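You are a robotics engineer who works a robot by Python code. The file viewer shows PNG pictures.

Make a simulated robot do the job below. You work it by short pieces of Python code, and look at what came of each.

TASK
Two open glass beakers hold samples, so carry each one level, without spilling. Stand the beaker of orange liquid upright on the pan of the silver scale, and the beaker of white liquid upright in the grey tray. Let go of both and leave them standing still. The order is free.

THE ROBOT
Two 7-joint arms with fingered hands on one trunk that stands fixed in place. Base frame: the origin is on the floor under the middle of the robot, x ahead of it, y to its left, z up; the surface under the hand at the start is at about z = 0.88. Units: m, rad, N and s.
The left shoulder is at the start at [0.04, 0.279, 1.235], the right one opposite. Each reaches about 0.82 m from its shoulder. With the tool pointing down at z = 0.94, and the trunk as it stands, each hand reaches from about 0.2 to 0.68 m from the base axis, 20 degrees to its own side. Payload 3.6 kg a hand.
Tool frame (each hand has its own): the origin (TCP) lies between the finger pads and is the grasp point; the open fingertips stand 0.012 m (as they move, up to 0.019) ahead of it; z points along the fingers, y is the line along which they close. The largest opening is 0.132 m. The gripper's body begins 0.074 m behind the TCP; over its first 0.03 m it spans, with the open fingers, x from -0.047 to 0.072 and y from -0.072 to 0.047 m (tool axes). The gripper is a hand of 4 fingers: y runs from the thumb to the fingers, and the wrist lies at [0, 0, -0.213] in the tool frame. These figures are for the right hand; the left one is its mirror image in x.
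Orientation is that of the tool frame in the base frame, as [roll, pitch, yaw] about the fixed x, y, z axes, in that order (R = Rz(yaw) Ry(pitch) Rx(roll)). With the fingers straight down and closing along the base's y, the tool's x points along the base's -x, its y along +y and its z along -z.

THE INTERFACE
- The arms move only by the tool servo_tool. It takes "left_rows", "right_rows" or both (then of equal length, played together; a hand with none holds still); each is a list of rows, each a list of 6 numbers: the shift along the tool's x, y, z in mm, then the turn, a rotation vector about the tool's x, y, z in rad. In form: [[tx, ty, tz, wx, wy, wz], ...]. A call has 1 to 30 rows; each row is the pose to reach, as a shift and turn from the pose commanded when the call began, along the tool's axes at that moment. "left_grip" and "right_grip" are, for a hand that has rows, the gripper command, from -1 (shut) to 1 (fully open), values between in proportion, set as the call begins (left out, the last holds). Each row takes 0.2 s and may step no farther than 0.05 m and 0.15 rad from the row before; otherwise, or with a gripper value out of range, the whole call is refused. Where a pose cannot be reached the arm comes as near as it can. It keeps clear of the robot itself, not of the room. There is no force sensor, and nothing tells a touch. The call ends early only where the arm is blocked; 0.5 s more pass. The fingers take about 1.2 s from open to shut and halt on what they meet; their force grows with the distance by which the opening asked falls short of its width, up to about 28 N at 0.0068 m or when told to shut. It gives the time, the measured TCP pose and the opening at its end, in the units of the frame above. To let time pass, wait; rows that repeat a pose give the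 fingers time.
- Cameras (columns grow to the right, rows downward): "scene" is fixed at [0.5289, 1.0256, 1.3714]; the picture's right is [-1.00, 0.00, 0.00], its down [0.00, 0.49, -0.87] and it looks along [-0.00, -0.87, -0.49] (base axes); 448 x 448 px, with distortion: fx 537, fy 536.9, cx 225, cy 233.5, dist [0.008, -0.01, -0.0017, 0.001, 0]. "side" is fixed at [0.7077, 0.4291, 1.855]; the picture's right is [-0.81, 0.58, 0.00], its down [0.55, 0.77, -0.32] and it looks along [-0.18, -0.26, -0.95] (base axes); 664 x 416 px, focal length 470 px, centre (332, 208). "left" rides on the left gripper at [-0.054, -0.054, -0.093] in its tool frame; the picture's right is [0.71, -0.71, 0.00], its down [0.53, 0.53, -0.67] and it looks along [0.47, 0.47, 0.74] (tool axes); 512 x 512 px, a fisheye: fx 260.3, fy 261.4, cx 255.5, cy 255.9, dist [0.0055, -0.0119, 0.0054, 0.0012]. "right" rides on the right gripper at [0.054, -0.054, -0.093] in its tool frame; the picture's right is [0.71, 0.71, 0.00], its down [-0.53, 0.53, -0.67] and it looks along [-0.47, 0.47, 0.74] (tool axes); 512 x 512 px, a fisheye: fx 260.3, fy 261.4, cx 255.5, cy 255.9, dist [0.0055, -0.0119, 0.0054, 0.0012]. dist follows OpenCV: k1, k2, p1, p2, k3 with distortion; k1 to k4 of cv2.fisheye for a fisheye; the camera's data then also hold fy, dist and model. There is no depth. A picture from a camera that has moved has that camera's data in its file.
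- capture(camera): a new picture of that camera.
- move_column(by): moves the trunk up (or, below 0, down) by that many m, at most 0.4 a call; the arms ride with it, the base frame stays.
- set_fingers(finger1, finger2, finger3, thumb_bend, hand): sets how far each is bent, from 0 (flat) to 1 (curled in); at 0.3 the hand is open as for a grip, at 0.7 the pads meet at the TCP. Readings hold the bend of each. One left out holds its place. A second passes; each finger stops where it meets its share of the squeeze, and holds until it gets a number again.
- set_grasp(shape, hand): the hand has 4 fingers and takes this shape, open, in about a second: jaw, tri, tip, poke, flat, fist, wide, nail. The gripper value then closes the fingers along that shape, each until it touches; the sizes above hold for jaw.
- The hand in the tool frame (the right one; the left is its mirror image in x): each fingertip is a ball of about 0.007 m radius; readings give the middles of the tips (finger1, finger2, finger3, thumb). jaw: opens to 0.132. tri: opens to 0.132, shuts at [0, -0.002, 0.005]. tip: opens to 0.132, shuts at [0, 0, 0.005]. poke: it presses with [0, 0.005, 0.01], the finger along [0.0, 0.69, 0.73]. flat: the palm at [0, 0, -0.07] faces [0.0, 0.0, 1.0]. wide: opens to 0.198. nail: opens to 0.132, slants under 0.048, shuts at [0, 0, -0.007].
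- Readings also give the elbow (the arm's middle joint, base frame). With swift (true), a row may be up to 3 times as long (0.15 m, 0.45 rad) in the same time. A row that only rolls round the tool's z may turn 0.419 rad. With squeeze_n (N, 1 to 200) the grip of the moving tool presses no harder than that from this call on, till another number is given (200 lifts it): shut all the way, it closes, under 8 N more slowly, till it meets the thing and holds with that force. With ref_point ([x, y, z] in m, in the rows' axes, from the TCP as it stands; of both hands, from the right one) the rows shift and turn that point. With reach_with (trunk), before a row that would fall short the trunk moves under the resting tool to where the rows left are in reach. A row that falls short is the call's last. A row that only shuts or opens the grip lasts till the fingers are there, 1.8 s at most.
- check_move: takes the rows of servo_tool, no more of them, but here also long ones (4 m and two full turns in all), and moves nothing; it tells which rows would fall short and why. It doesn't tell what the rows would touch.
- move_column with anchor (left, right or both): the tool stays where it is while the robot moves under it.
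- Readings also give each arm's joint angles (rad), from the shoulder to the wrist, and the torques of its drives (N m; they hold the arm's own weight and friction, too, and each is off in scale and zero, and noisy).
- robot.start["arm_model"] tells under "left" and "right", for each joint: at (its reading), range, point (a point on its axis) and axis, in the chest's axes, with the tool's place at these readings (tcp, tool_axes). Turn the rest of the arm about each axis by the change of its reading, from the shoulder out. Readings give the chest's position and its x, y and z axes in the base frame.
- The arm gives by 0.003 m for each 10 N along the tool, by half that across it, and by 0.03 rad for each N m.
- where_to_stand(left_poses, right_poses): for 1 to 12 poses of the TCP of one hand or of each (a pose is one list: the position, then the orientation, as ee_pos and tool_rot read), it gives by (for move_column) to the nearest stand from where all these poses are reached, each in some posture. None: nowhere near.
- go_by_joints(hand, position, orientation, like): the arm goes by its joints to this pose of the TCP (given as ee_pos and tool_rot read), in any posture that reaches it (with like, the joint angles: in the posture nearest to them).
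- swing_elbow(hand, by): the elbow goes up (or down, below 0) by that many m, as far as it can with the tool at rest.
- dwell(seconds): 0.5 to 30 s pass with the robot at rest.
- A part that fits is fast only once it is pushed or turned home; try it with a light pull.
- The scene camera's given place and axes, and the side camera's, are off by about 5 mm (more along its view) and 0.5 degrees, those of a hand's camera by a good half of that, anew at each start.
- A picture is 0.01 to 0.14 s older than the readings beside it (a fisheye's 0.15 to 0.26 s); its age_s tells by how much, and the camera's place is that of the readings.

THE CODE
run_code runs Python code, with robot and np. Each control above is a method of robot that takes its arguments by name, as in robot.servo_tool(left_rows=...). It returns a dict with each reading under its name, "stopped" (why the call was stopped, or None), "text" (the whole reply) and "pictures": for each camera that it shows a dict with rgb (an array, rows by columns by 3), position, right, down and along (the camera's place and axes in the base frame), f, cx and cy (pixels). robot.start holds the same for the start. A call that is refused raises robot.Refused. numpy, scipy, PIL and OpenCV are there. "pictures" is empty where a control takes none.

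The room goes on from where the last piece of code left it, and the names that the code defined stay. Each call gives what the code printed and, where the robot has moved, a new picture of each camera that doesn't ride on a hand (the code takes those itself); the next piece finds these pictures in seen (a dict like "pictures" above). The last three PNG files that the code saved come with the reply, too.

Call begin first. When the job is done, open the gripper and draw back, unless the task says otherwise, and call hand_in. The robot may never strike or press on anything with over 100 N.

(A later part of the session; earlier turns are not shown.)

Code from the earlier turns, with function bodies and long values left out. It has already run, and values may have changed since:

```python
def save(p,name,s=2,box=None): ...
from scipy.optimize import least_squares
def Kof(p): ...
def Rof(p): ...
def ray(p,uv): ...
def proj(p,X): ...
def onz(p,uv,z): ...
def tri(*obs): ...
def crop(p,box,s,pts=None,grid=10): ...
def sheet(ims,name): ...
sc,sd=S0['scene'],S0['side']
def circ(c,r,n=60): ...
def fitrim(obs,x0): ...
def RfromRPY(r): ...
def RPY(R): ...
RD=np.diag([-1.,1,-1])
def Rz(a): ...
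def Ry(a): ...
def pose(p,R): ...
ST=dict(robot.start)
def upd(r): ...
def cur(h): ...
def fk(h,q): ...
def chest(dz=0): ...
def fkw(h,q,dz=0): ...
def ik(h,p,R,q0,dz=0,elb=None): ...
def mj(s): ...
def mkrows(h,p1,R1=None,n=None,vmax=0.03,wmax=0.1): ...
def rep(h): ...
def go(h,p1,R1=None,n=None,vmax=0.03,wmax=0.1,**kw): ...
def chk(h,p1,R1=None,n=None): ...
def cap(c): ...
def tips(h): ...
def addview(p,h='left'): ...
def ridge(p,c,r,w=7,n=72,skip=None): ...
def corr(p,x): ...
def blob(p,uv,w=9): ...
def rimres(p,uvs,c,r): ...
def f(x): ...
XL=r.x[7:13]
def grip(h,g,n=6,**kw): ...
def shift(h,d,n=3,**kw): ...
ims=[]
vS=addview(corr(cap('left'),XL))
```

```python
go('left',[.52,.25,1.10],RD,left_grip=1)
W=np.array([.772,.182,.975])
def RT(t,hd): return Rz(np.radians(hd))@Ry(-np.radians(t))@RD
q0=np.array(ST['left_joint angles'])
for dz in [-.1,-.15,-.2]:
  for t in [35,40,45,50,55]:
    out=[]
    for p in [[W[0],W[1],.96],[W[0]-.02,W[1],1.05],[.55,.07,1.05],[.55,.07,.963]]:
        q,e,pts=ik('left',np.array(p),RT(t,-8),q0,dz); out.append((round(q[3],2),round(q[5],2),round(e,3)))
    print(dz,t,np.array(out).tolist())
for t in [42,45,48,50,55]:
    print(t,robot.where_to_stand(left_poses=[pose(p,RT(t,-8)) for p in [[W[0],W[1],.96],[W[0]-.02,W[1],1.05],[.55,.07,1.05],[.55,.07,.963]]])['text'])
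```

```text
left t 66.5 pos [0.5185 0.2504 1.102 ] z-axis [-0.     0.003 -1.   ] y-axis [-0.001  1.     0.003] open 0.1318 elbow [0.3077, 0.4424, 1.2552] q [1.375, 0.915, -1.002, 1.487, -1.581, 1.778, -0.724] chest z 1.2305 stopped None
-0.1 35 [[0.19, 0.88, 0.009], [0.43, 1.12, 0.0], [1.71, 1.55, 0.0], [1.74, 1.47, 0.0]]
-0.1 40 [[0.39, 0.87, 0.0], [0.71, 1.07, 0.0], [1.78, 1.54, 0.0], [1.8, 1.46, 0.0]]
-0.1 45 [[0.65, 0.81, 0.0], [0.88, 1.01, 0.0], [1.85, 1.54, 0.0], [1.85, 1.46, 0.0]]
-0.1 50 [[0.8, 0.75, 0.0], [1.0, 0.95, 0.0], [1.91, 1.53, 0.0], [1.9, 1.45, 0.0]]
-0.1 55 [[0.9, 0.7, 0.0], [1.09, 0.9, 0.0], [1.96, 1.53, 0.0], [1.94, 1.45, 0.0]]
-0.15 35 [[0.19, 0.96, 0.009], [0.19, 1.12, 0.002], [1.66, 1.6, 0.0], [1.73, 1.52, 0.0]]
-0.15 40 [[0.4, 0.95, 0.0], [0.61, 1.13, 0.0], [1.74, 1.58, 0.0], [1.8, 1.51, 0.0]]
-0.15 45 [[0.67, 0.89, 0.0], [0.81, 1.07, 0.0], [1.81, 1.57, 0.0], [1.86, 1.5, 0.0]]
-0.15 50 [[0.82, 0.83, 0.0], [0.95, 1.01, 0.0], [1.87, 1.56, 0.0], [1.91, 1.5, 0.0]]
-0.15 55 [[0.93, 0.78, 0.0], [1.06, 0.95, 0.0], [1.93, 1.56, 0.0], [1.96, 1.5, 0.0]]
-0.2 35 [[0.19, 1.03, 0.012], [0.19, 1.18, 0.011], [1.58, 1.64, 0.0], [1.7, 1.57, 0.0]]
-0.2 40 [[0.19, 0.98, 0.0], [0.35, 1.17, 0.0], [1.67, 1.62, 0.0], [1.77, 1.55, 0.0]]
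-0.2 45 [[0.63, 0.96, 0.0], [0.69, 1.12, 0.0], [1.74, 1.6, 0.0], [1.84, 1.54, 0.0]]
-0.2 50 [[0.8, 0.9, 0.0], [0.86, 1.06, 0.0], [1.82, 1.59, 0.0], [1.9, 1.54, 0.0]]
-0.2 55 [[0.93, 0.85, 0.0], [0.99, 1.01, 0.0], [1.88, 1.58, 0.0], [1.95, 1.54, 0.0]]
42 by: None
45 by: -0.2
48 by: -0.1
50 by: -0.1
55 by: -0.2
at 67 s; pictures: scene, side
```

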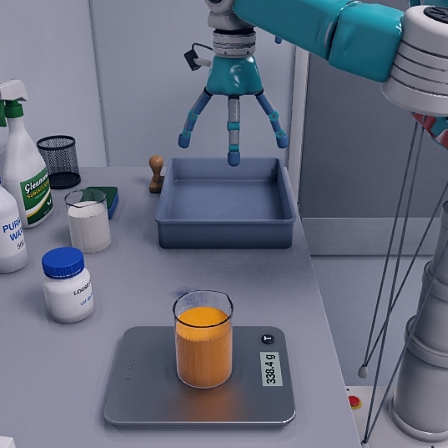

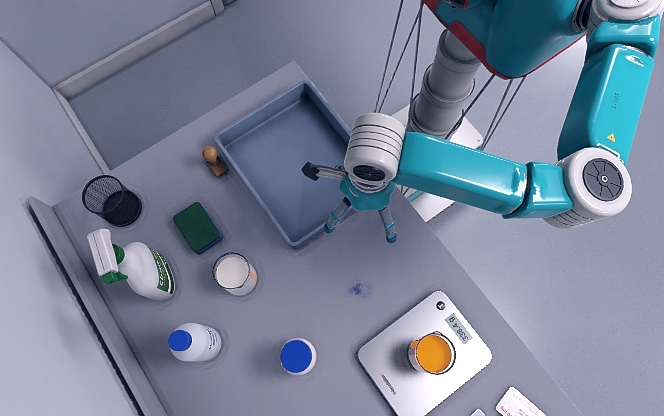

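```python
RW=RT(48,-8)
print(chk('left',[.64,.20,1.17],RW))
go('left',[.64,.20,1.17],RW)
r=upd(robot.move_column(by=-.11)); rep('left'); rep('right')
r=upd(robot.dwell(seconds=.5))
v=addview(corr(cap('left'),XL)); wv=[v]
sheet([crop(v,(0,0,512,512),2,circ(W,.0343),20)],'a.png')
```

```text
every row is in reach
left fingertips at the last pose, as now bent (base frame): [[0.691, 0.192, 1.221], [0.654, 0.271, 1.166], [0.595, 0.206, 1.112], [0.633, 0.127, 1.167]]
left t 69.6 pos [0.6407 0.199  1.1683] z-axis [ 0.739 -0.103 -0.666] y-axis [0.14  0.99  0.002] open 0.1318 elbow [0.3064, 0.4433, 1.2476] q [1.337, 0.911, -0.963, 1.662, -2.215, 1.243, -0.668] chest z 1.2317 stopped None
left t 71.6 pos [0.6406 0.1996 1.0602] z-axis [ 0.738 -0.105 -0.666] y-axis [0.142 0.99  0.   ] open 0.1318 elbow [0.3117, 0.4433, 1.1392] q [1.372, 0.935, -0.951, 1.691, -2.204, 1.264, -0.658] chest z 1.1167 stopped None
right t 71.6 pos [ 0.3283 -0.3504  1.0408] z-axis [ 0.006  0.    -1.   ] y-axis [-0.001  1.     0.   ] open 0.1317 elbow [0.1535, -0.5707, 1.1761] q [1.026, 1.553, -0.504, 2.231, 1.925, -1.822, -0.564] chest z 1.1167 stopped None
at 72 s; pictures: scene, side, a.png
```

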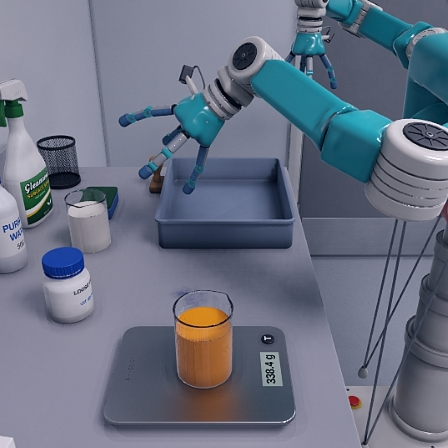

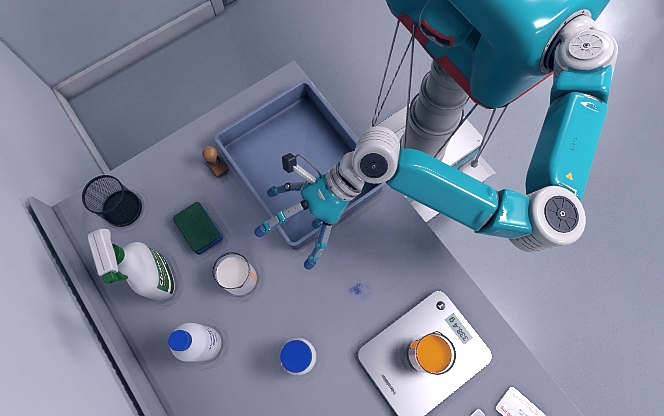

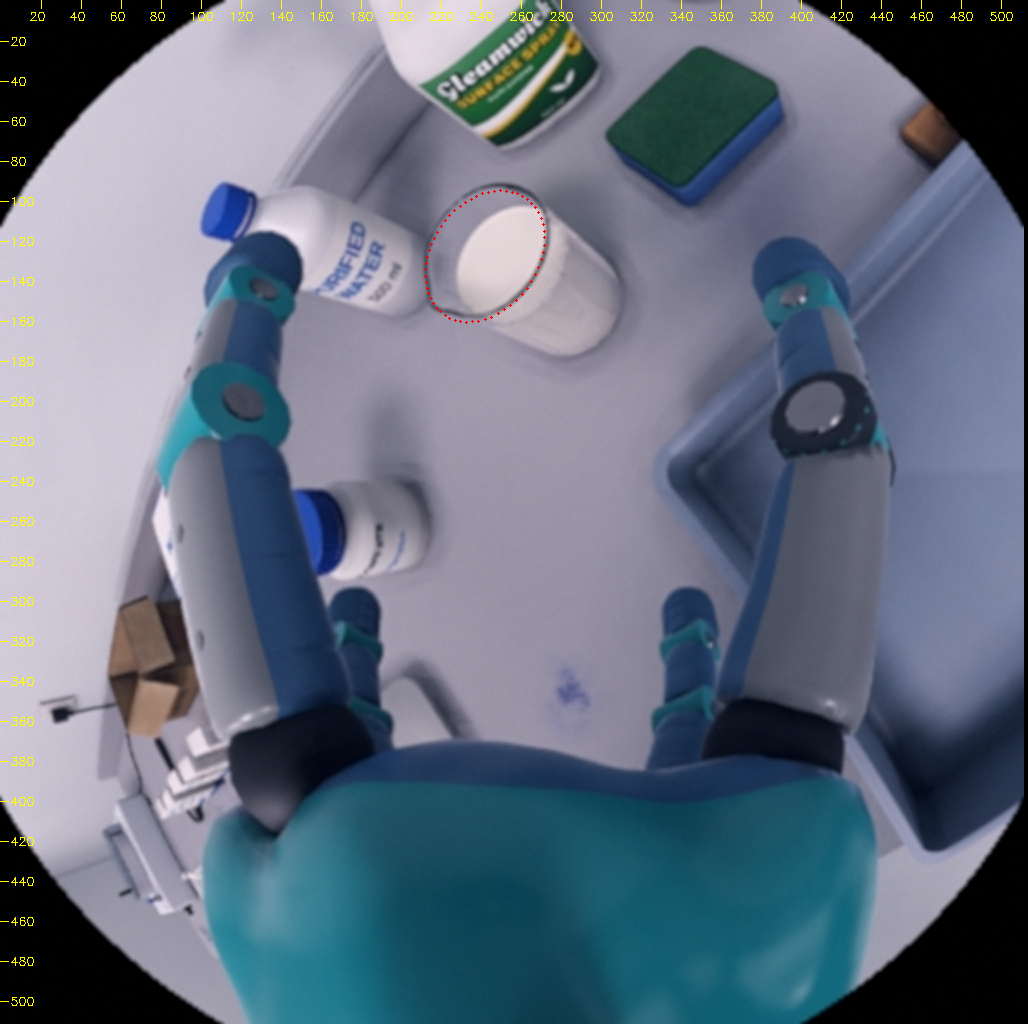

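```python
def look():
    upd(robot.dwell(seconds=.5)); r=upd(robot.capture(camera='left')); return addview(corr(r['pictures']['left'],XL))
for p,R in [([.74,.19,1.08],RW),([.72,.19,1.05],RW@Rz(.8)),([.71,.19,1.03],RW)]:
    t=chk('left',p,R); 
    if not t.startswith('every'): print(t); continue
    go('left',p,R); wv.append(look())
wp=[ridge(v,W,.0343,skip=np.radians(90)) for v in wv]
for v,q in zip(wv,wp):
    rr=least_squares(lambda x:rimres(v,q,[x[0],x[1],.9754],x[2])*1000,[*W[:2],.034],loss='soft_l1'); print(len(q),rr.x.round(4))
rr=least_squares(lambda x:np.concatenate([rimres(v,q,x[:3],x[3])*1000 for v,q in zip(wv,wp)]),[*W,.034],loss='soft_l1'); print(rr.x.round(4)); WR=rr.x
sheet([crop(v,(160,60,360,280),3,np.vstack([circ(WR[:3],WR[3]),circ([*WR[:2],.88],.033)]),20) for v in wv[1:]],'a.png')
def fingers(**kw):
    r=upd(robot.set_fingers(hand='left',**kw)); print('open',ST['left_opening'],'bend',ST['left_bend'],'tips',ST['left_fingertips'],ST['stopped']); return r
fingers(finger1=.15,finger3=.34,finger2=.45,thumb_bend=.45)
fingers(finger2=.3,thumb_bend=.3)
```

```text
left t 73.5 pos [0.7402 0.1886 1.0784] z-axis [ 0.735 -0.113 -0.669] y-axis [ 0.143  0.99  -0.01 ] open 0.1318 elbow [0.3473, 0.3694, 1.1526] q [1.518, 0.689, -0.976, 1.089, -2.121, 1.112, -0.97] chest z 1.1167 stopped None
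left t 77.1 pos [0.7188 0.1892 1.0491] z-axis [ 0.733 -0.098 -0.673] y-axis [0.574 0.62  0.535] open 0.1318 elbow [0.3431, 0.3924, 1.1534] q [1.518, 0.775, -1.134, 1.25, -2.101, 1.058, -1.62] chest z 1.1167 stopped None
left t 80.6 pos [0.7105 0.1899 1.031 ] z-axis [ 0.736 -0.107 -0.669] y-axis [ 0.139  0.99  -0.005] open 0.1318 elbow [0.3396, 0.3979, 1.123] q [1.4, 0.761, -0.995, 1.321, -2.217, 1.11, -0.815] chest z 1.1167 stopped None
53 [0.7732 0.1797 0.0352]
60 [0.7725 0.18   0.0344]
46 [0.7722 0.1792 0.0345]
57 [0.7727 0.18   0.0348]
[0.7724 0.1797 0.9758 0.0347]
open 0.0922 bend [0.15, 0.38, 0.34, 0.33] tips [[-0.0867, -0.0002, -0.0031], [-0.0003, 0.0589, 0.0067], [0.0672, -0.0002, 0.0055], [-0.0002, -0.0609, 0.006]] None
open 0.099 bend [0.15, 0.31, 0.34, 0.3] tips [[-0.0867, -0.0002, -0.0031], [-0.0011, 0.0714, 0.0054], [0.0672, -0.0002, 0.0055], [-0.0003, -0.0729, 0.0049]] None
at 83 s; pictures: scene, side, a.png
```

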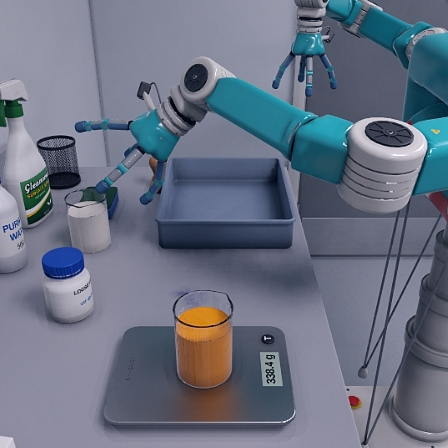

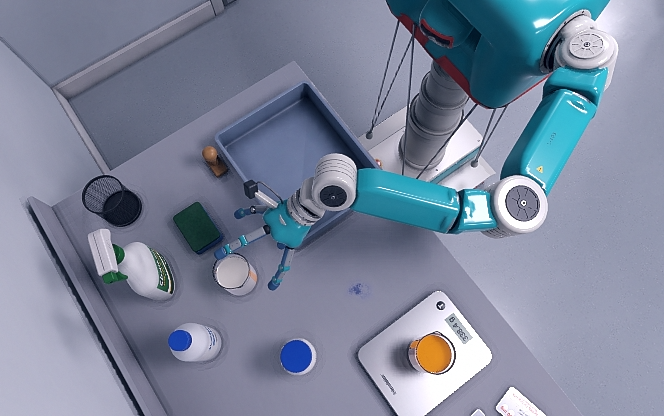

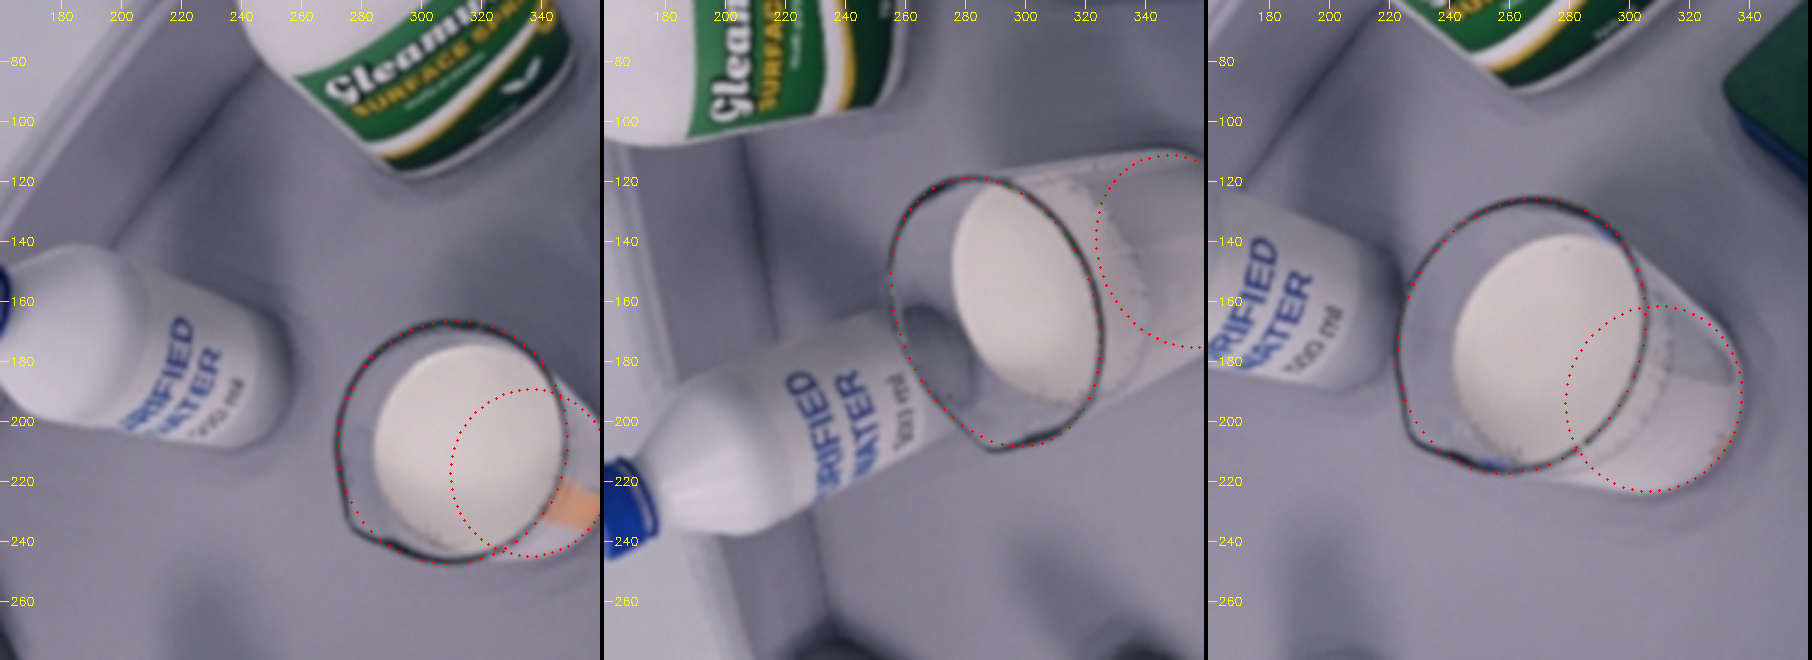

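```python
P=onz(wv[3],(228,206),.9754); print('spout',P-WR[:3],np.degrees(np.arctan2(P[1]-WR[1],P[0]-WR[0])))
def wait(s=1):
    upd(robot.dwell(seconds=s)); print('t',ST['time'],'open',ST['left_opening'],'bend',ST['left_bend'],'tips',ST['left_fingertips'])
fingers(finger2=.45,thumb_bend=.45); wait(1); wait(1)
fingers(finger2=.52,thumb_bend=.52); wait(1); wait(1)
a=crop(cap('scene'),(40,70,240,270),4,tips('left'),20)
fingers(finger2=.3,thumb_bend=.3); wait(1)
sheet([a],'a.png')
```

```text
spout [ 0.00096045  0.03817326 -0.00040588] 88.55872574962504
open 0.0955 bend [0.15, 0.39, 0.34, 0.32] tips [[-0.0867, -0.0002, -0.0031], [-0.0004, 0.0583, 0.0063], [0.0672, -0.0002, 0.0055], [0.0004, -0.0669, 0.0064]] None
t 85.7 open 0.09 bend [0.15, 0.45, 0.34, 0.35] tips [[-0.0867, -0.0002, -0.0031], [0.0008, 0.0484, 0.0048], [0.0672, -0.0002, 0.0055], [0.0003, -0.0572, 0.007]]
t 86.7 open 0.0838 bend [0.15, 0.45, 0.34, 0.4] tips [[-0.0867, -0.0002, -0.0031], [0.0008, 0.0484, 0.0048], [0.0672, -0.0002, 0.0055], [0.0008, -0.0461, 0.0049]]
open 0.08 bend [0.15, 0.52, 0.34, 0.52] tips [[-0.0867, -0.0002, -0.0031], [0.0003, 0.0366, 0.0046], [0.0672, -0.0002, 0.0055], [0.0002, -0.0363, 0.0051]] None
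t 88.6 open 0.08 bend [0.15, 0.52, 0.34, 0.52] tips [[-0.0867, -0.0002, -0.0031], [0.0003, 0.0366, 0.0046], [0.0672, -0.0002, 0.0055], [0.0002, -0.0363, 0.0051]]
t 89.6 open 0.08 bend [0.15, 0.52, 0.34, 0.52] tips [[-0.0867, -0.0002, -0.0031], [0.0003, 0.0366, 0.0046], [0.0672, -0.0002, 0.0055], [0.0002, -0.0363, 0.0051]]
open 0.093 bend [0.15, 0.38, 0.34, 0.33] tips [[-0.0867, -0.0002, -0.0031], [-0.0005, 0.0592, 0.0069], [0.0672, -0.0002, 0.0055], [0.0001, -0.063, 0.0068]] None
t 91.9 open 0.0993 bend [0.15, 0.32, 0.34, 0.3] tips [[-0.0867, -0.0002, -0.0031], [0.0006, 0.0702, 0.0061], [0.0672, -0.0002, 0.0055], [-0.0002, -0.0728, 0.005]]
at 92 s; pictures: scene, side, a.png
```

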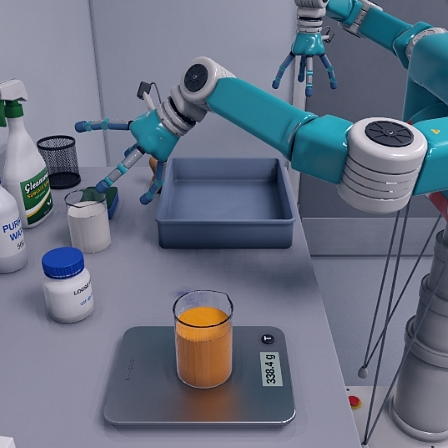

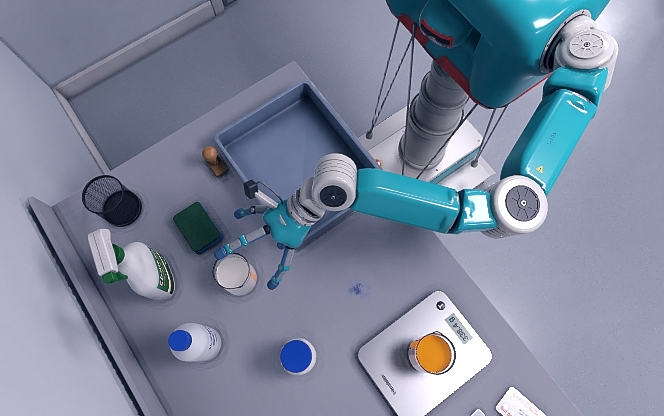

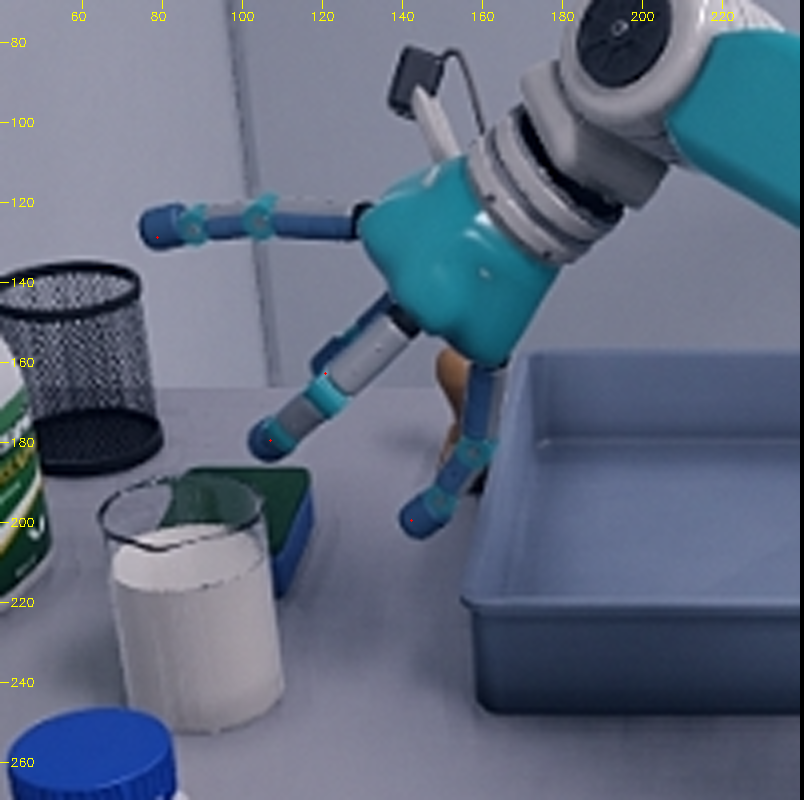

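```python
WG=np.array([.7725,.1797,.953])-.005*RW[:,2]; print(WG)
pre=WG+np.array([-.03,.004,.03])
print(chk('left',WG,RW))
go('left',pre,RW,n=10,squeeze_n=25); wait(.5)
v=look(); q=ridge(v,WR[:3],.0345,skip=np.radians(88))
print(least_squares(lambda x:rimres(v,q,[x[0],x[1],.9754],x[2])*1000,[*W[:2],.034],loss='soft_l1').x.round(4), tips('left').round(4))
sheet([crop(v,(80,60,440,400),2,np.vstack([circ(WR[:3],WR[3]),tips('left')]),20),crop(cap('scene'),(40,100,220,280),4,tips('left'),20)],'a.png')
```

```text
[0.76882044 0.18021713 0.95634565]
every row is in reach
left fingertips at the last pose, as now bent (base frame): [[0.824, 0.173, 1.024], [0.783, 0.25, 0.953], [0.729, 0.187, 0.904], [0.763, 0.108, 0.953]]
left t 94.2 pos [0.7398 0.1835 0.9863] z-axis [ 0.736 -0.098 -0.67 ] y-axis [0.135 0.991 0.002] open 0.0993 elbow [0.3448, 0.3716, 1.1051] q [1.379, 0.653, -1.033, 1.127, -2.25, 0.997, -0.867] chest z 1.1167 stopped None
t 94.7 open 0.0993 bend [0.15, 0.3, 0.34, 0.3] tips [[-0.0867, -0.0002, -0.0031], [0.0005, 0.0733, 0.0048], [0.0672, -0.0002, 0.0055], [-0.0002, -0.0728, 0.005]]
[0.7721 0.1802 0.0346] [[0.795  0.1758 1.053 ]
 [0.7529 0.2559 0.9831]
 [0.6992 0.1891 0.9329]
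 [0.7338 0.1111 0.9831]]
at 95 s; pictures: scene, side, a.png
```

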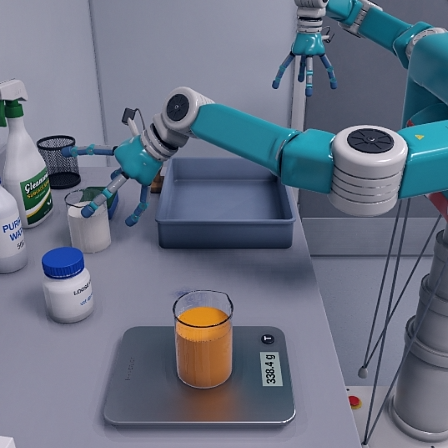

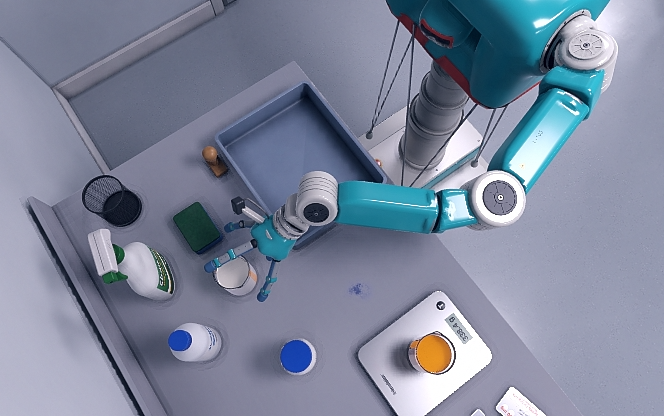

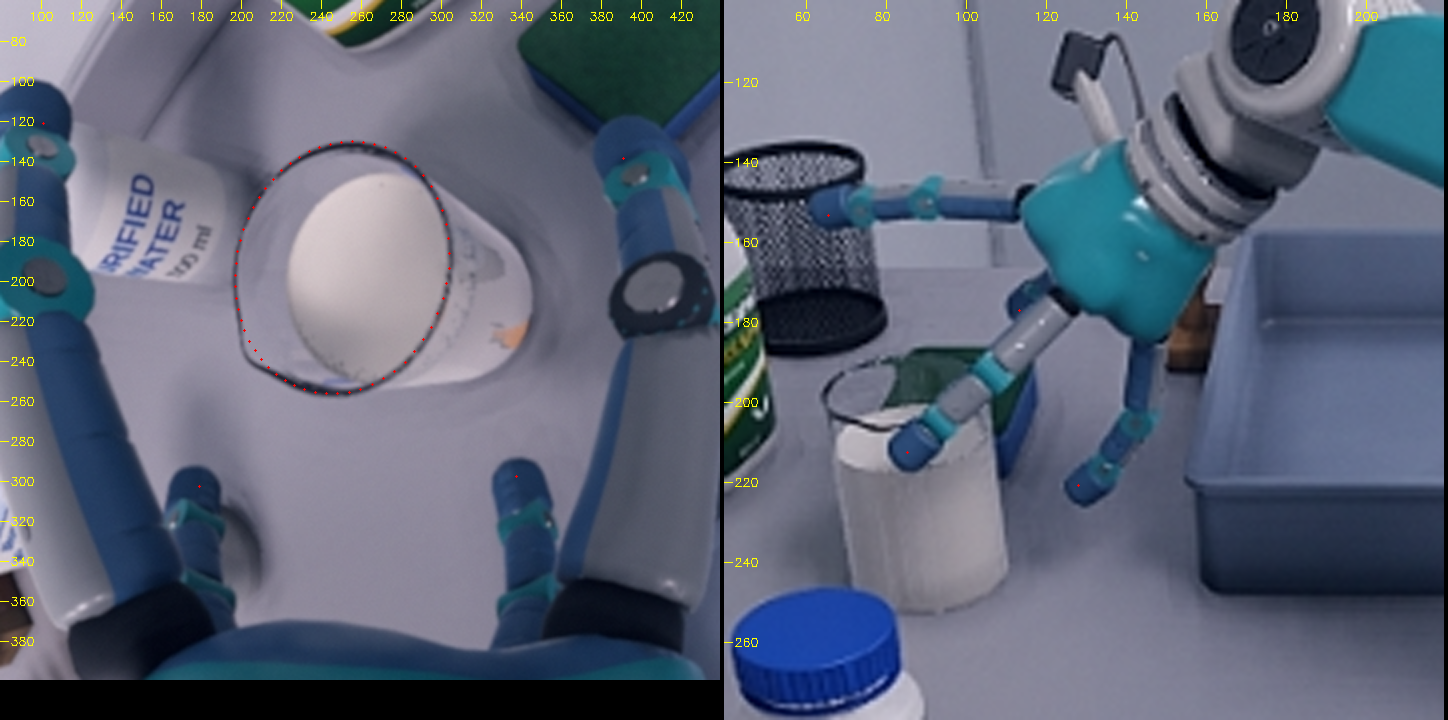

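```python
go('left',WG,RW,n=10)
def rimfit(v,c0):
    q=ridge(v,c0,.0345,skip=np.radians(88))
    return least_squares(lambda x:rimres(v,q,[x[0],x[1],c0[2]],x[2])*1000,[*c0[:2],.034],loss='soft_l1').x.round(4)
v=look(); T=tips('left'); print(rimfit(v,[.7724,.18,.9754]), (T[1]+T[3])/2)
fingers(finger2=.45,thumb_bend=.45); wait(2)
v=look(); T=tips('left'); print(rimfit(v,[.7724,.18,.9754]), (T[1]+T[3])/2, T.round(4))
sheet([crop(v,(80,60,440,400),2,np.vstack([circ(WR[:3],WR[3]),tips('left')]),20),crop(cap('scene'),(40,130,190,280),5,tips('left'),20),crop(cap('side'),(190,210,300,320),5,None,20)],'a.png')
```

```text
left t 97.5 pos [0.7696 0.1823 0.9547] z-axis [ 0.74  -0.103 -0.664] y-axis [0.141 0.99  0.004] open 0.0993 elbow [0.3519, 0.3386, 1.0914] q [1.384, 0.539, -1.047, 0.887, -2.225, 0.871, -0.981] chest z 1.1167 stopped None
[0.7727 0.1803 0.0347] [0.77306386 0.18175915 0.95143312]
open 0.0908 bend [0.15, 0.39, 0.34, 0.34] tips [[-0.0867, -0.0002, -0.0031], [-0.0004, 0.0583, 0.0068], [0.0672, -0.0002, 0.0055], [0.0, -0.0591, 0.0072]] None
t 101.2 open 0.0846 bend [0.15, 0.45, 0.34, 0.41] tips [[-0.0867, -0.0002, -0.0031], [0.0007, 0.049, 0.0058], [0.0672, -0.0002, 0.0055], [-0.0002, -0.047, 0.0051]]
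[0.7728 0.1804 0.0347] [0.7732477  0.18314874 0.95073674] [[0.8242 0.1738 1.0216]
 [0.7803 0.2301 0.9505]
 [0.7294 0.1879 0.9008]
 [0.7662 0.1362 0.9509]]
at 102 s; pictures: scene, side
```

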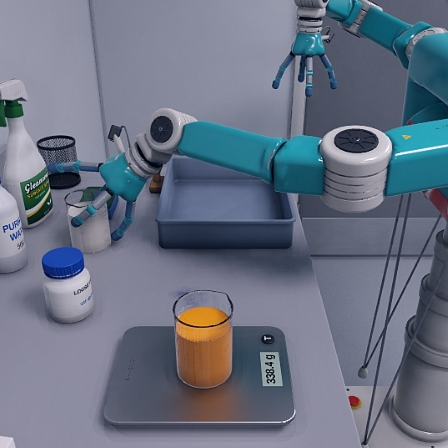

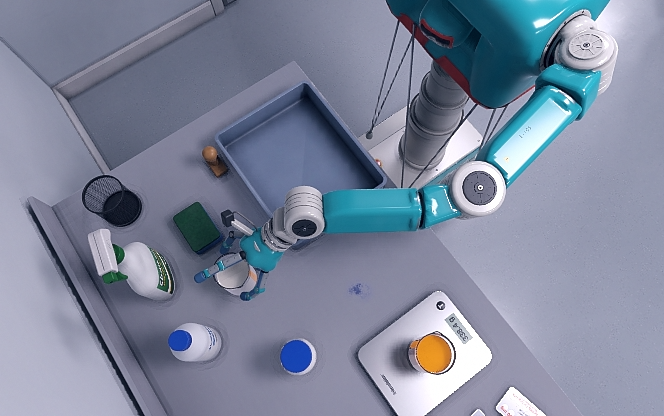

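View /workdir/runs/start0/a.png

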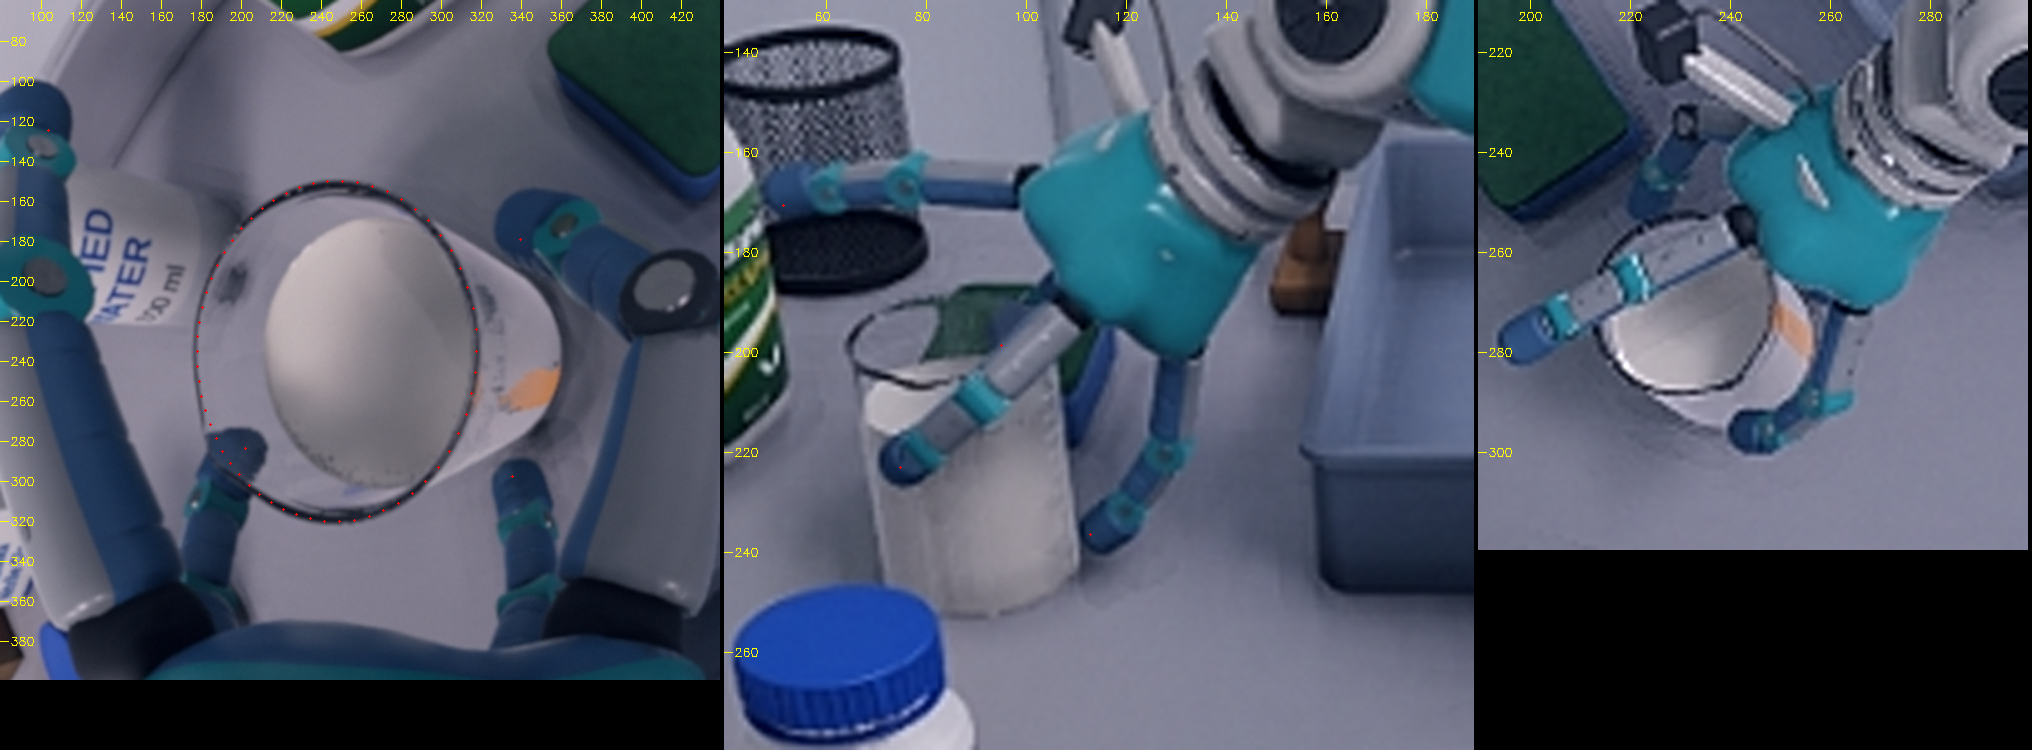

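```python
shift('left',[-.0008,-.0017,.001])
fingers(finger2=.7,thumb_bend=.7); wait(1); wait(1); wait(1)
vP=look(); T=tips('left'); print(rimfit(vP,[.7724,.18,.9754]), (T[1]+T[3])/2, T.round(4)); print(ST['left_joint torques'])
sheet([crop(vP,(120,100,420,360),2,np.vstack([circ(WR[:3],WR[3]),tips('left')]),20),crop(cap('scene'),(40,150,170,280),5,tips('left'),20)],'b.png')
```

```text
left t 102.5 pos [0.7688 0.1796 0.9566] z-axis [ 0.74  -0.103 -0.664] y-axis [0.141 0.99  0.004] open 0.0842 elbow [0.3528, 0.3392, 1.0939] q [1.386, 0.538, -1.047, 0.888, -2.227, 0.874, -0.976] chest z 1.1167 stopped None
open 0.0787 bend [0.15, 0.43, 0.34, 0.66] tips [[-0.0867, -0.0002, -0.0031], [0.0002, 0.0497, 0.0107], [0.0672, -0.0002, 0.0055], [0.0002, -0.0301, 0.0125]] None
t 104.6 open 0.0787 bend [0.15, 0.43, 0.34, 0.66] tips [[-0.0867, -0.0002, -0.0031], [0.0002, 0.0497, 0.0107], [0.0672, -0.0002, 0.0055], [0.0002, -0.0301, 0.0125]]
t 105.6 open 0.0787 bend [0.15, 0.43, 0.34, 0.66] tips [[-0.0867, -0.0002, -0.0031], [0.0002, 0.0497, 0.0107], [0.0672, -0.0002, 0.0055], [0.0002, -0.0301, 0.0125]]
t 106.6 open 0.0787 bend [0.15, 0.43, 0.34, 0.66] tips [[-0.0867, -0.0002, -0.0031], [0.0002, 0.0497, 0.0107], [0.0672, -0.0002, 0.0055], [0.0002, -0.0301, 0.0125]]
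[0.7771 0.1835 0.0341] [0.77657645 0.18612255 0.95132427] [[0.8211 0.1692 1.0261]
 [0.7816 0.2257 0.9521]
 [0.7267 0.1835 0.9051]
 [0.7716 0.1465 0.9505]]
[15.22, 5.1, 4.19, 0.61, -0.08, -0.02, 0.13]
at 107 s; pictures: scene, side, b.png
```

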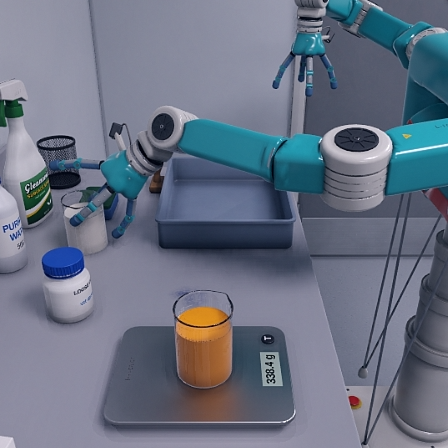

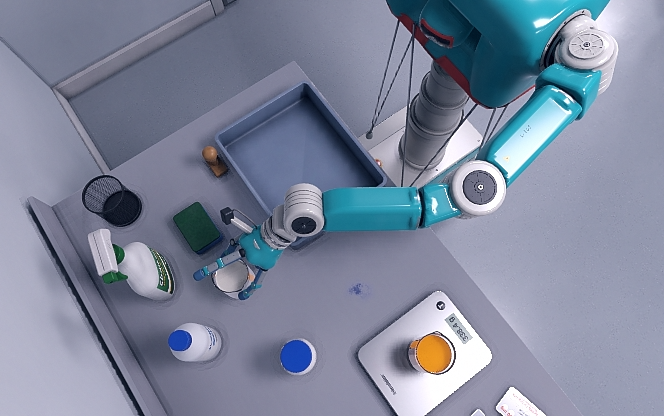

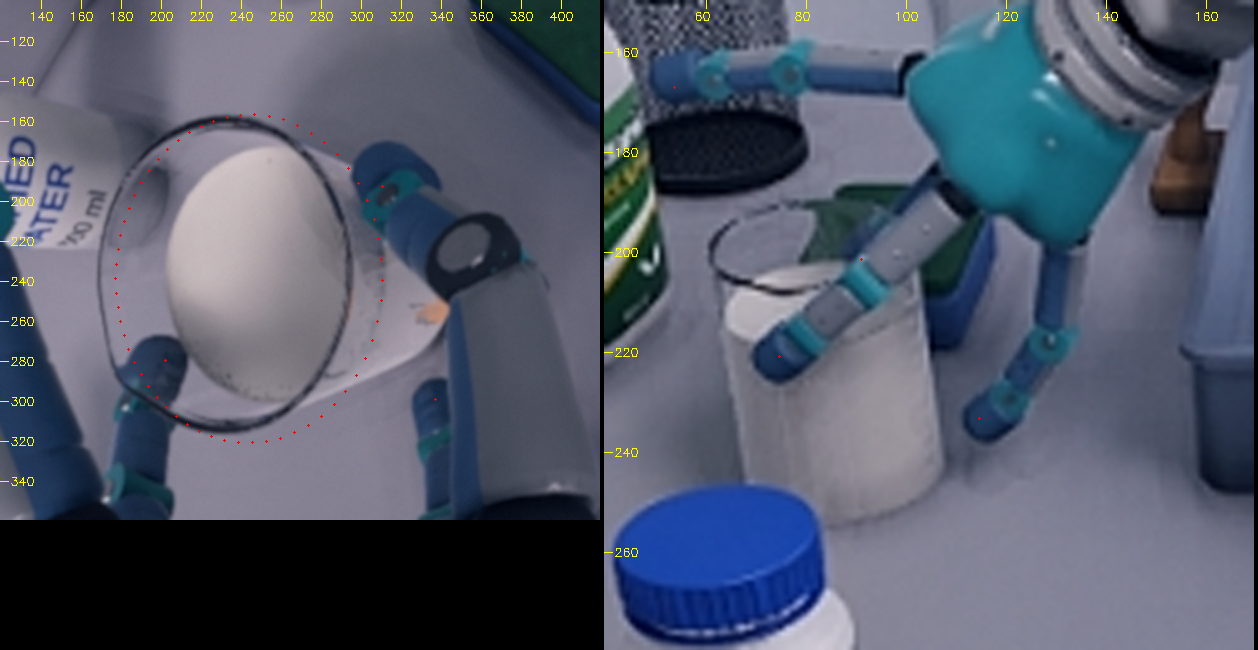

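```python
pW,RWg=cur('left'); sP=cap('scene')
shift('left',[0,0,.007],n=7); wait(1); print(ST['left_joint torques'])
v=look(); s=cap('scene')
sheet([crop(vP,(140,130,380,340),3,None,20),crop(v,(140,130,380,340),3,None,20)],'b.png')
sheet([crop(sc,(50,170,130,270),6,None,10),crop(sP,(50,170,130,270),6,None,10),crop(s,(50,170,130,270),6,None,10)],'c.png')
```

```text
left t 108.6 pos [0.7677 0.1793 0.9629] z-axis [ 0.737 -0.103 -0.667] y-axis [0.14  0.99  0.002] open 0.0785 elbow [0.3555, 0.3371, 1.0955] q [1.395, 0.545, -1.045, 0.901, -2.22, 0.89, -0.974] chest z 1.1167 stopped None
t 109.6 open 0.0785 bend [0.15, 0.42, 0.34, 0.66] tips [[-0.0867, -0.0002, -0.0031], [0.0002, 0.0497, 0.0107], [0.0672, -0.0002, 0.0055], [0.0002, -0.0301, 0.0125]]
[19.91, 5.93, 5.97, 1.83, -0.51, -0.87, 0.08]
at 110 s; pictures: scene, side, b.png, c.png
```

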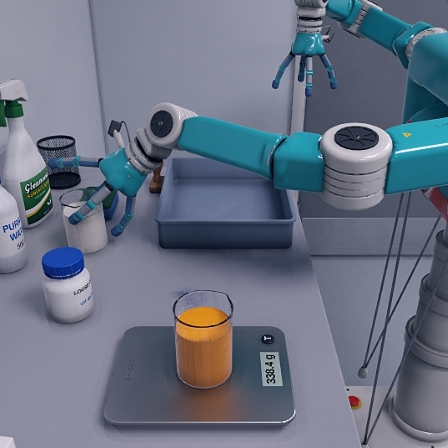

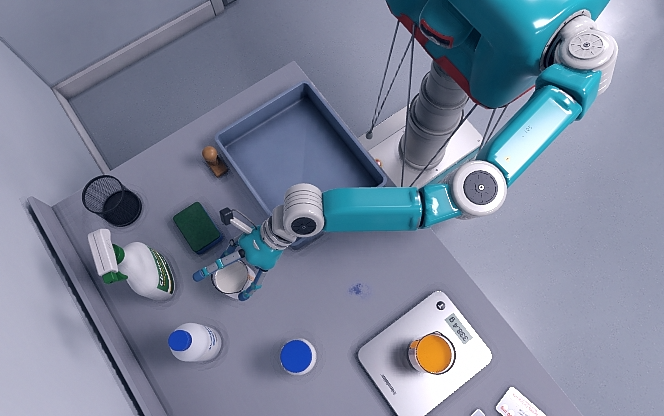

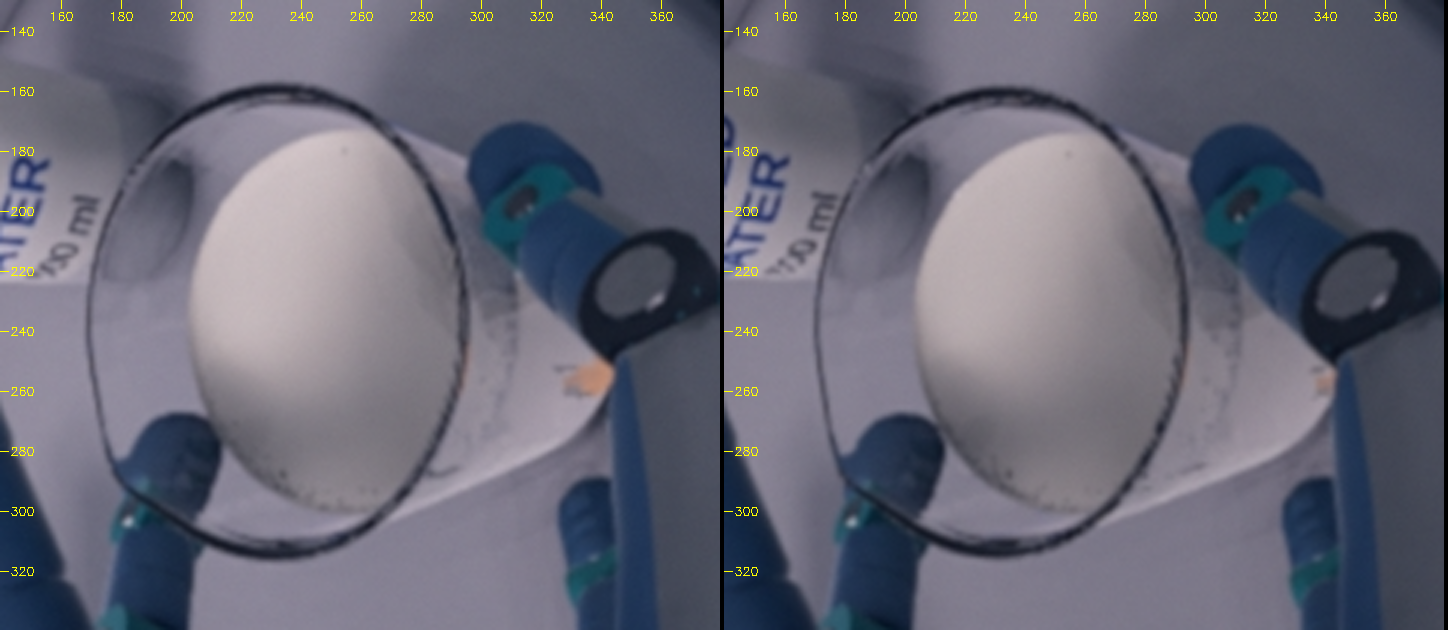

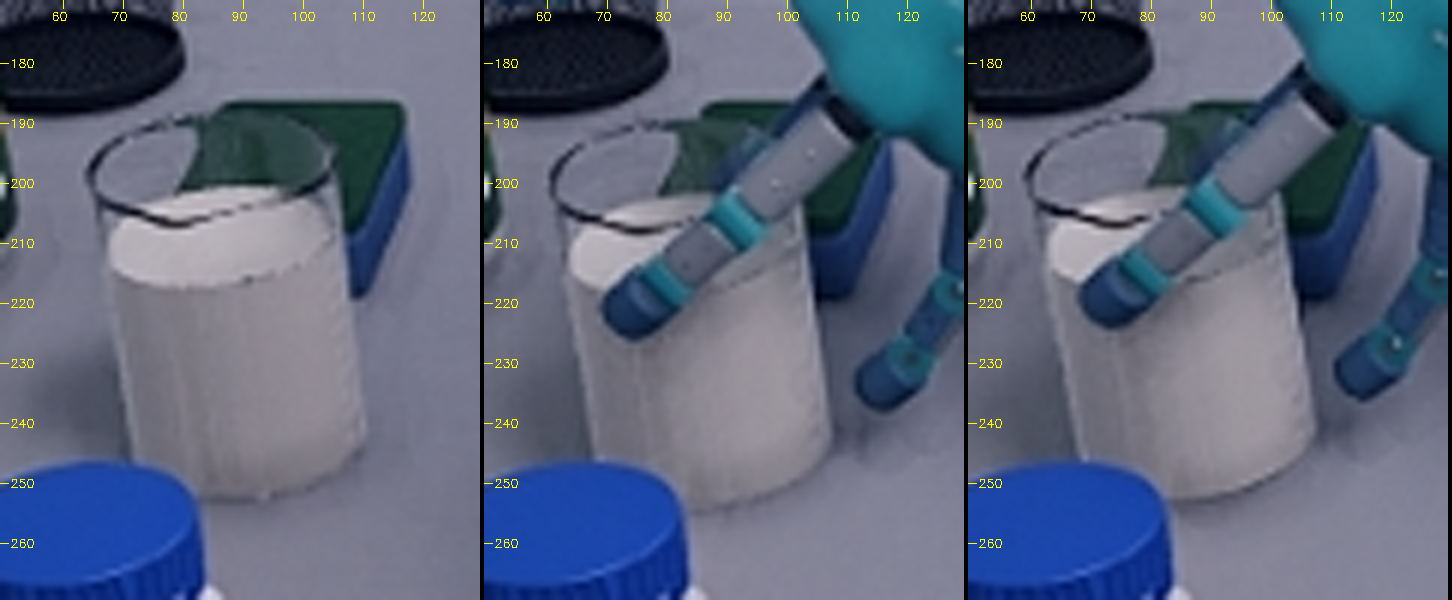

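```python
def rimpose(v,c0):
    # rim centre and normal, in the world; start guess c0
    q=ridge(v,c0,.0345,w=9,skip=np.radians(88))
    o=np.array(v['position']); d=np.array([ray(v,uv)[1] for uv in q])
    def f(x):
        n=np.array([x[3],x[4],1.]); n/=np.linalg.norm(n)
        P=o+d*(((x[:3]-o)@n)/(d@n))[:,None]
        return (np.linalg.norm(P-x[:3],axis=1)-.0346)*1000
    r=least_squares(f,[*c0,0,0],loss='soft_l1',f_scale=.3); x=r.x
    return x[:3].round(4),np.degrees(x[3:]).round(1),(v['Rt'].T@(x[:3]-v['tcp'])*1000).round(1),len(q)
off=np.array([.7771,.1835,.9754])-vP['tcp']
def mon():
    v=look(); print('t',ST['time'],rimpose(v,v['tcp']+off),ST['left_bend'],ST['left_joint torques']); return v
print(rimpose(vP,vP['tcp']+off)); print(rimpose(v,v['tcp']+off))
shift('left',[0,0,.007],n=6); v1=mon()
wait(3); v2=mon(); s=cap('scene')
sheet([crop(v1,(140,130,380,340),2,None,20),crop(v2,(140,130,380,340),2,None,20),crop(s,(50,170,130,270),6,None,10)],'b.png')
```

```text
(array([0.7783, 0.1849, 0.9737]), array([-1.6, -1.5]), array([-17.8,   8.9,  -1.8]), 59)
(array([0.78  , 0.1875, 0.9757]), array([-0.6, -1.5]), array([-16.2,   8.8,   0.2]), 59)
left t 111.6 pos [0.7674 0.1807 0.9724] z-axis [ 0.738 -0.101 -0.667] y-axis [0.139 0.99  0.004] open 0.0785 elbow [0.3541, 0.3398, 1.1011] q [1.407, 0.55, -1.04, 0.899, -2.21, 0.901, -0.984] chest z 1.1167 stopped None
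t 112.1 (array([0.78  , 0.1877, 0.9849]), array([-0.1, -1. ]), array([-17. ,   8.6,   0.3]), 59) [0.15, 0.42, 0.34, 0.66] [19.83, 5.94, 5.88, 1.88, -0.52, -0.9, 0.07]
t 115.1 open 0.0785 bend [0.15, 0.42, 0.34, 0.66] tips [[-0.0867, -0.0002, -0.0031], [0.0002, 0.0497, 0.0107], [0.0672, -0.0002, 0.0055], [0.0002, -0.0301, 0.0125]]
t 115.6 (array([0.78  , 0.1877, 0.9847]), array([-0.1, -1.1]), array([-17. ,   8.6,   0.4]), 59) [0.15, 0.42, 0.34, 0.66] [19.98, 5.72, 5.91, 1.68, -0.48, -0.85, 0.08]
at 116 s; pictures: scene, side, b.png
```

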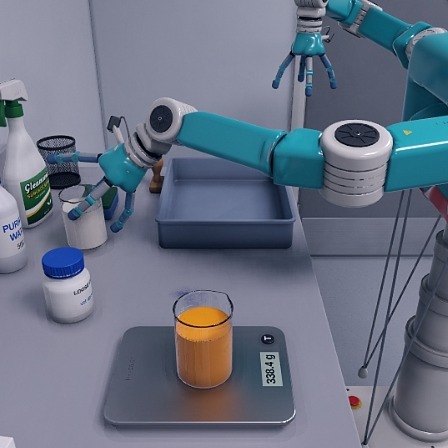

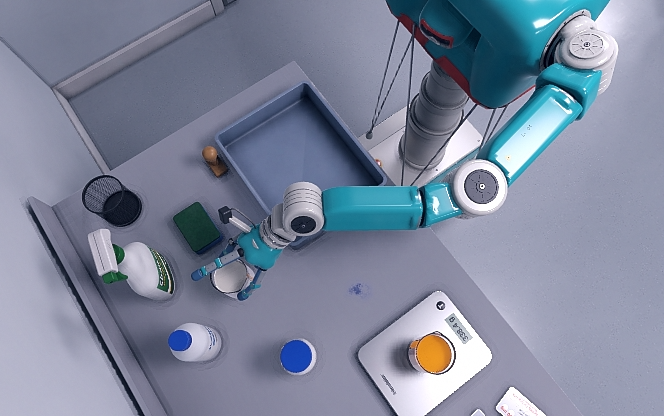

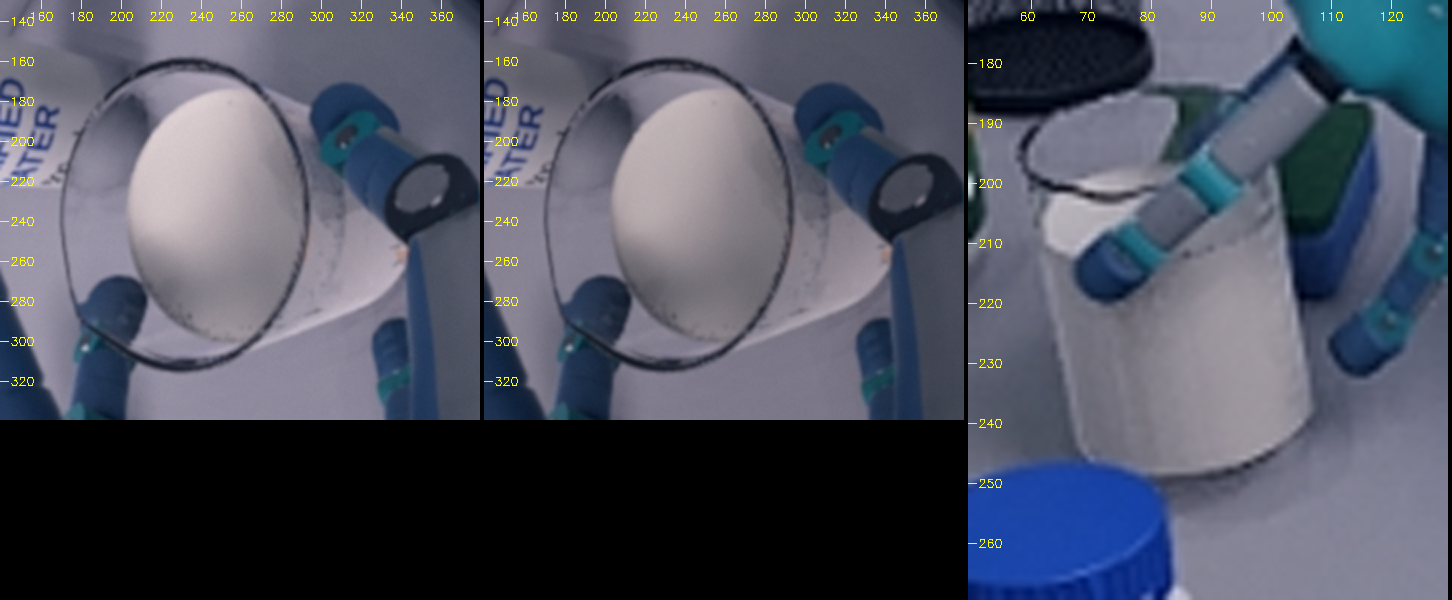

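```python
t=chk('left',[.745,.178,1.055],None,20); print(t)
if t.startswith('every'):
    go('left',[.745,.178,1.055],None,n=20); v=mon()
    print(chk('left',[.533,.053,1.055],None,30))
    tc=[[.647,.204,.943],[.408,.2,.943],[.408,-.095,.943],[.648,-.096,.943]]
    sheet([crop(v,(0,0,512,512),2,np.array(tc),20),crop(cap('scene'),(50,110,200,270),4,None,20)],'b.png')
```

```text
every row is in reach
left fingertips at the last pose, as now bent (base frame): [[0.8, 0.169, 1.121], [0.76, 0.225, 1.047], [0.704, 0.183, 1.001], [0.75, 0.146, 1.046]]
left t 119.7 pos [0.7457 0.178  1.054 ] z-axis [ 0.738 -0.101 -0.667] y-axis [0.139 0.99  0.004] open 0.0785 elbow [0.3505, 0.3569, 1.1403] q [1.503, 0.649, -1.011, 1.061, -2.155, 1.07, -0.944] chest z 1.1167 stopped None
t 120.2 (array([0.7572, 0.1857, 1.0663]), array([-0.1, -1.2]), array([-16.1,   9.2,  -0.7]), 62) [0.15, 0.42, 0.34, 0.66] [19.24, 5.53, 6.54, 1.32, -0.6, -0.86, 0.07]
every row is in reach
left fingertips at the last pose, as now bent (base frame): [[0.587, 0.044, 1.123], [0.547, 0.101, 1.049], [0.491, 0.058, 1.003], [0.537, 0.021, 1.047]]
at 120 s; pictures: scene, side, b.png
```

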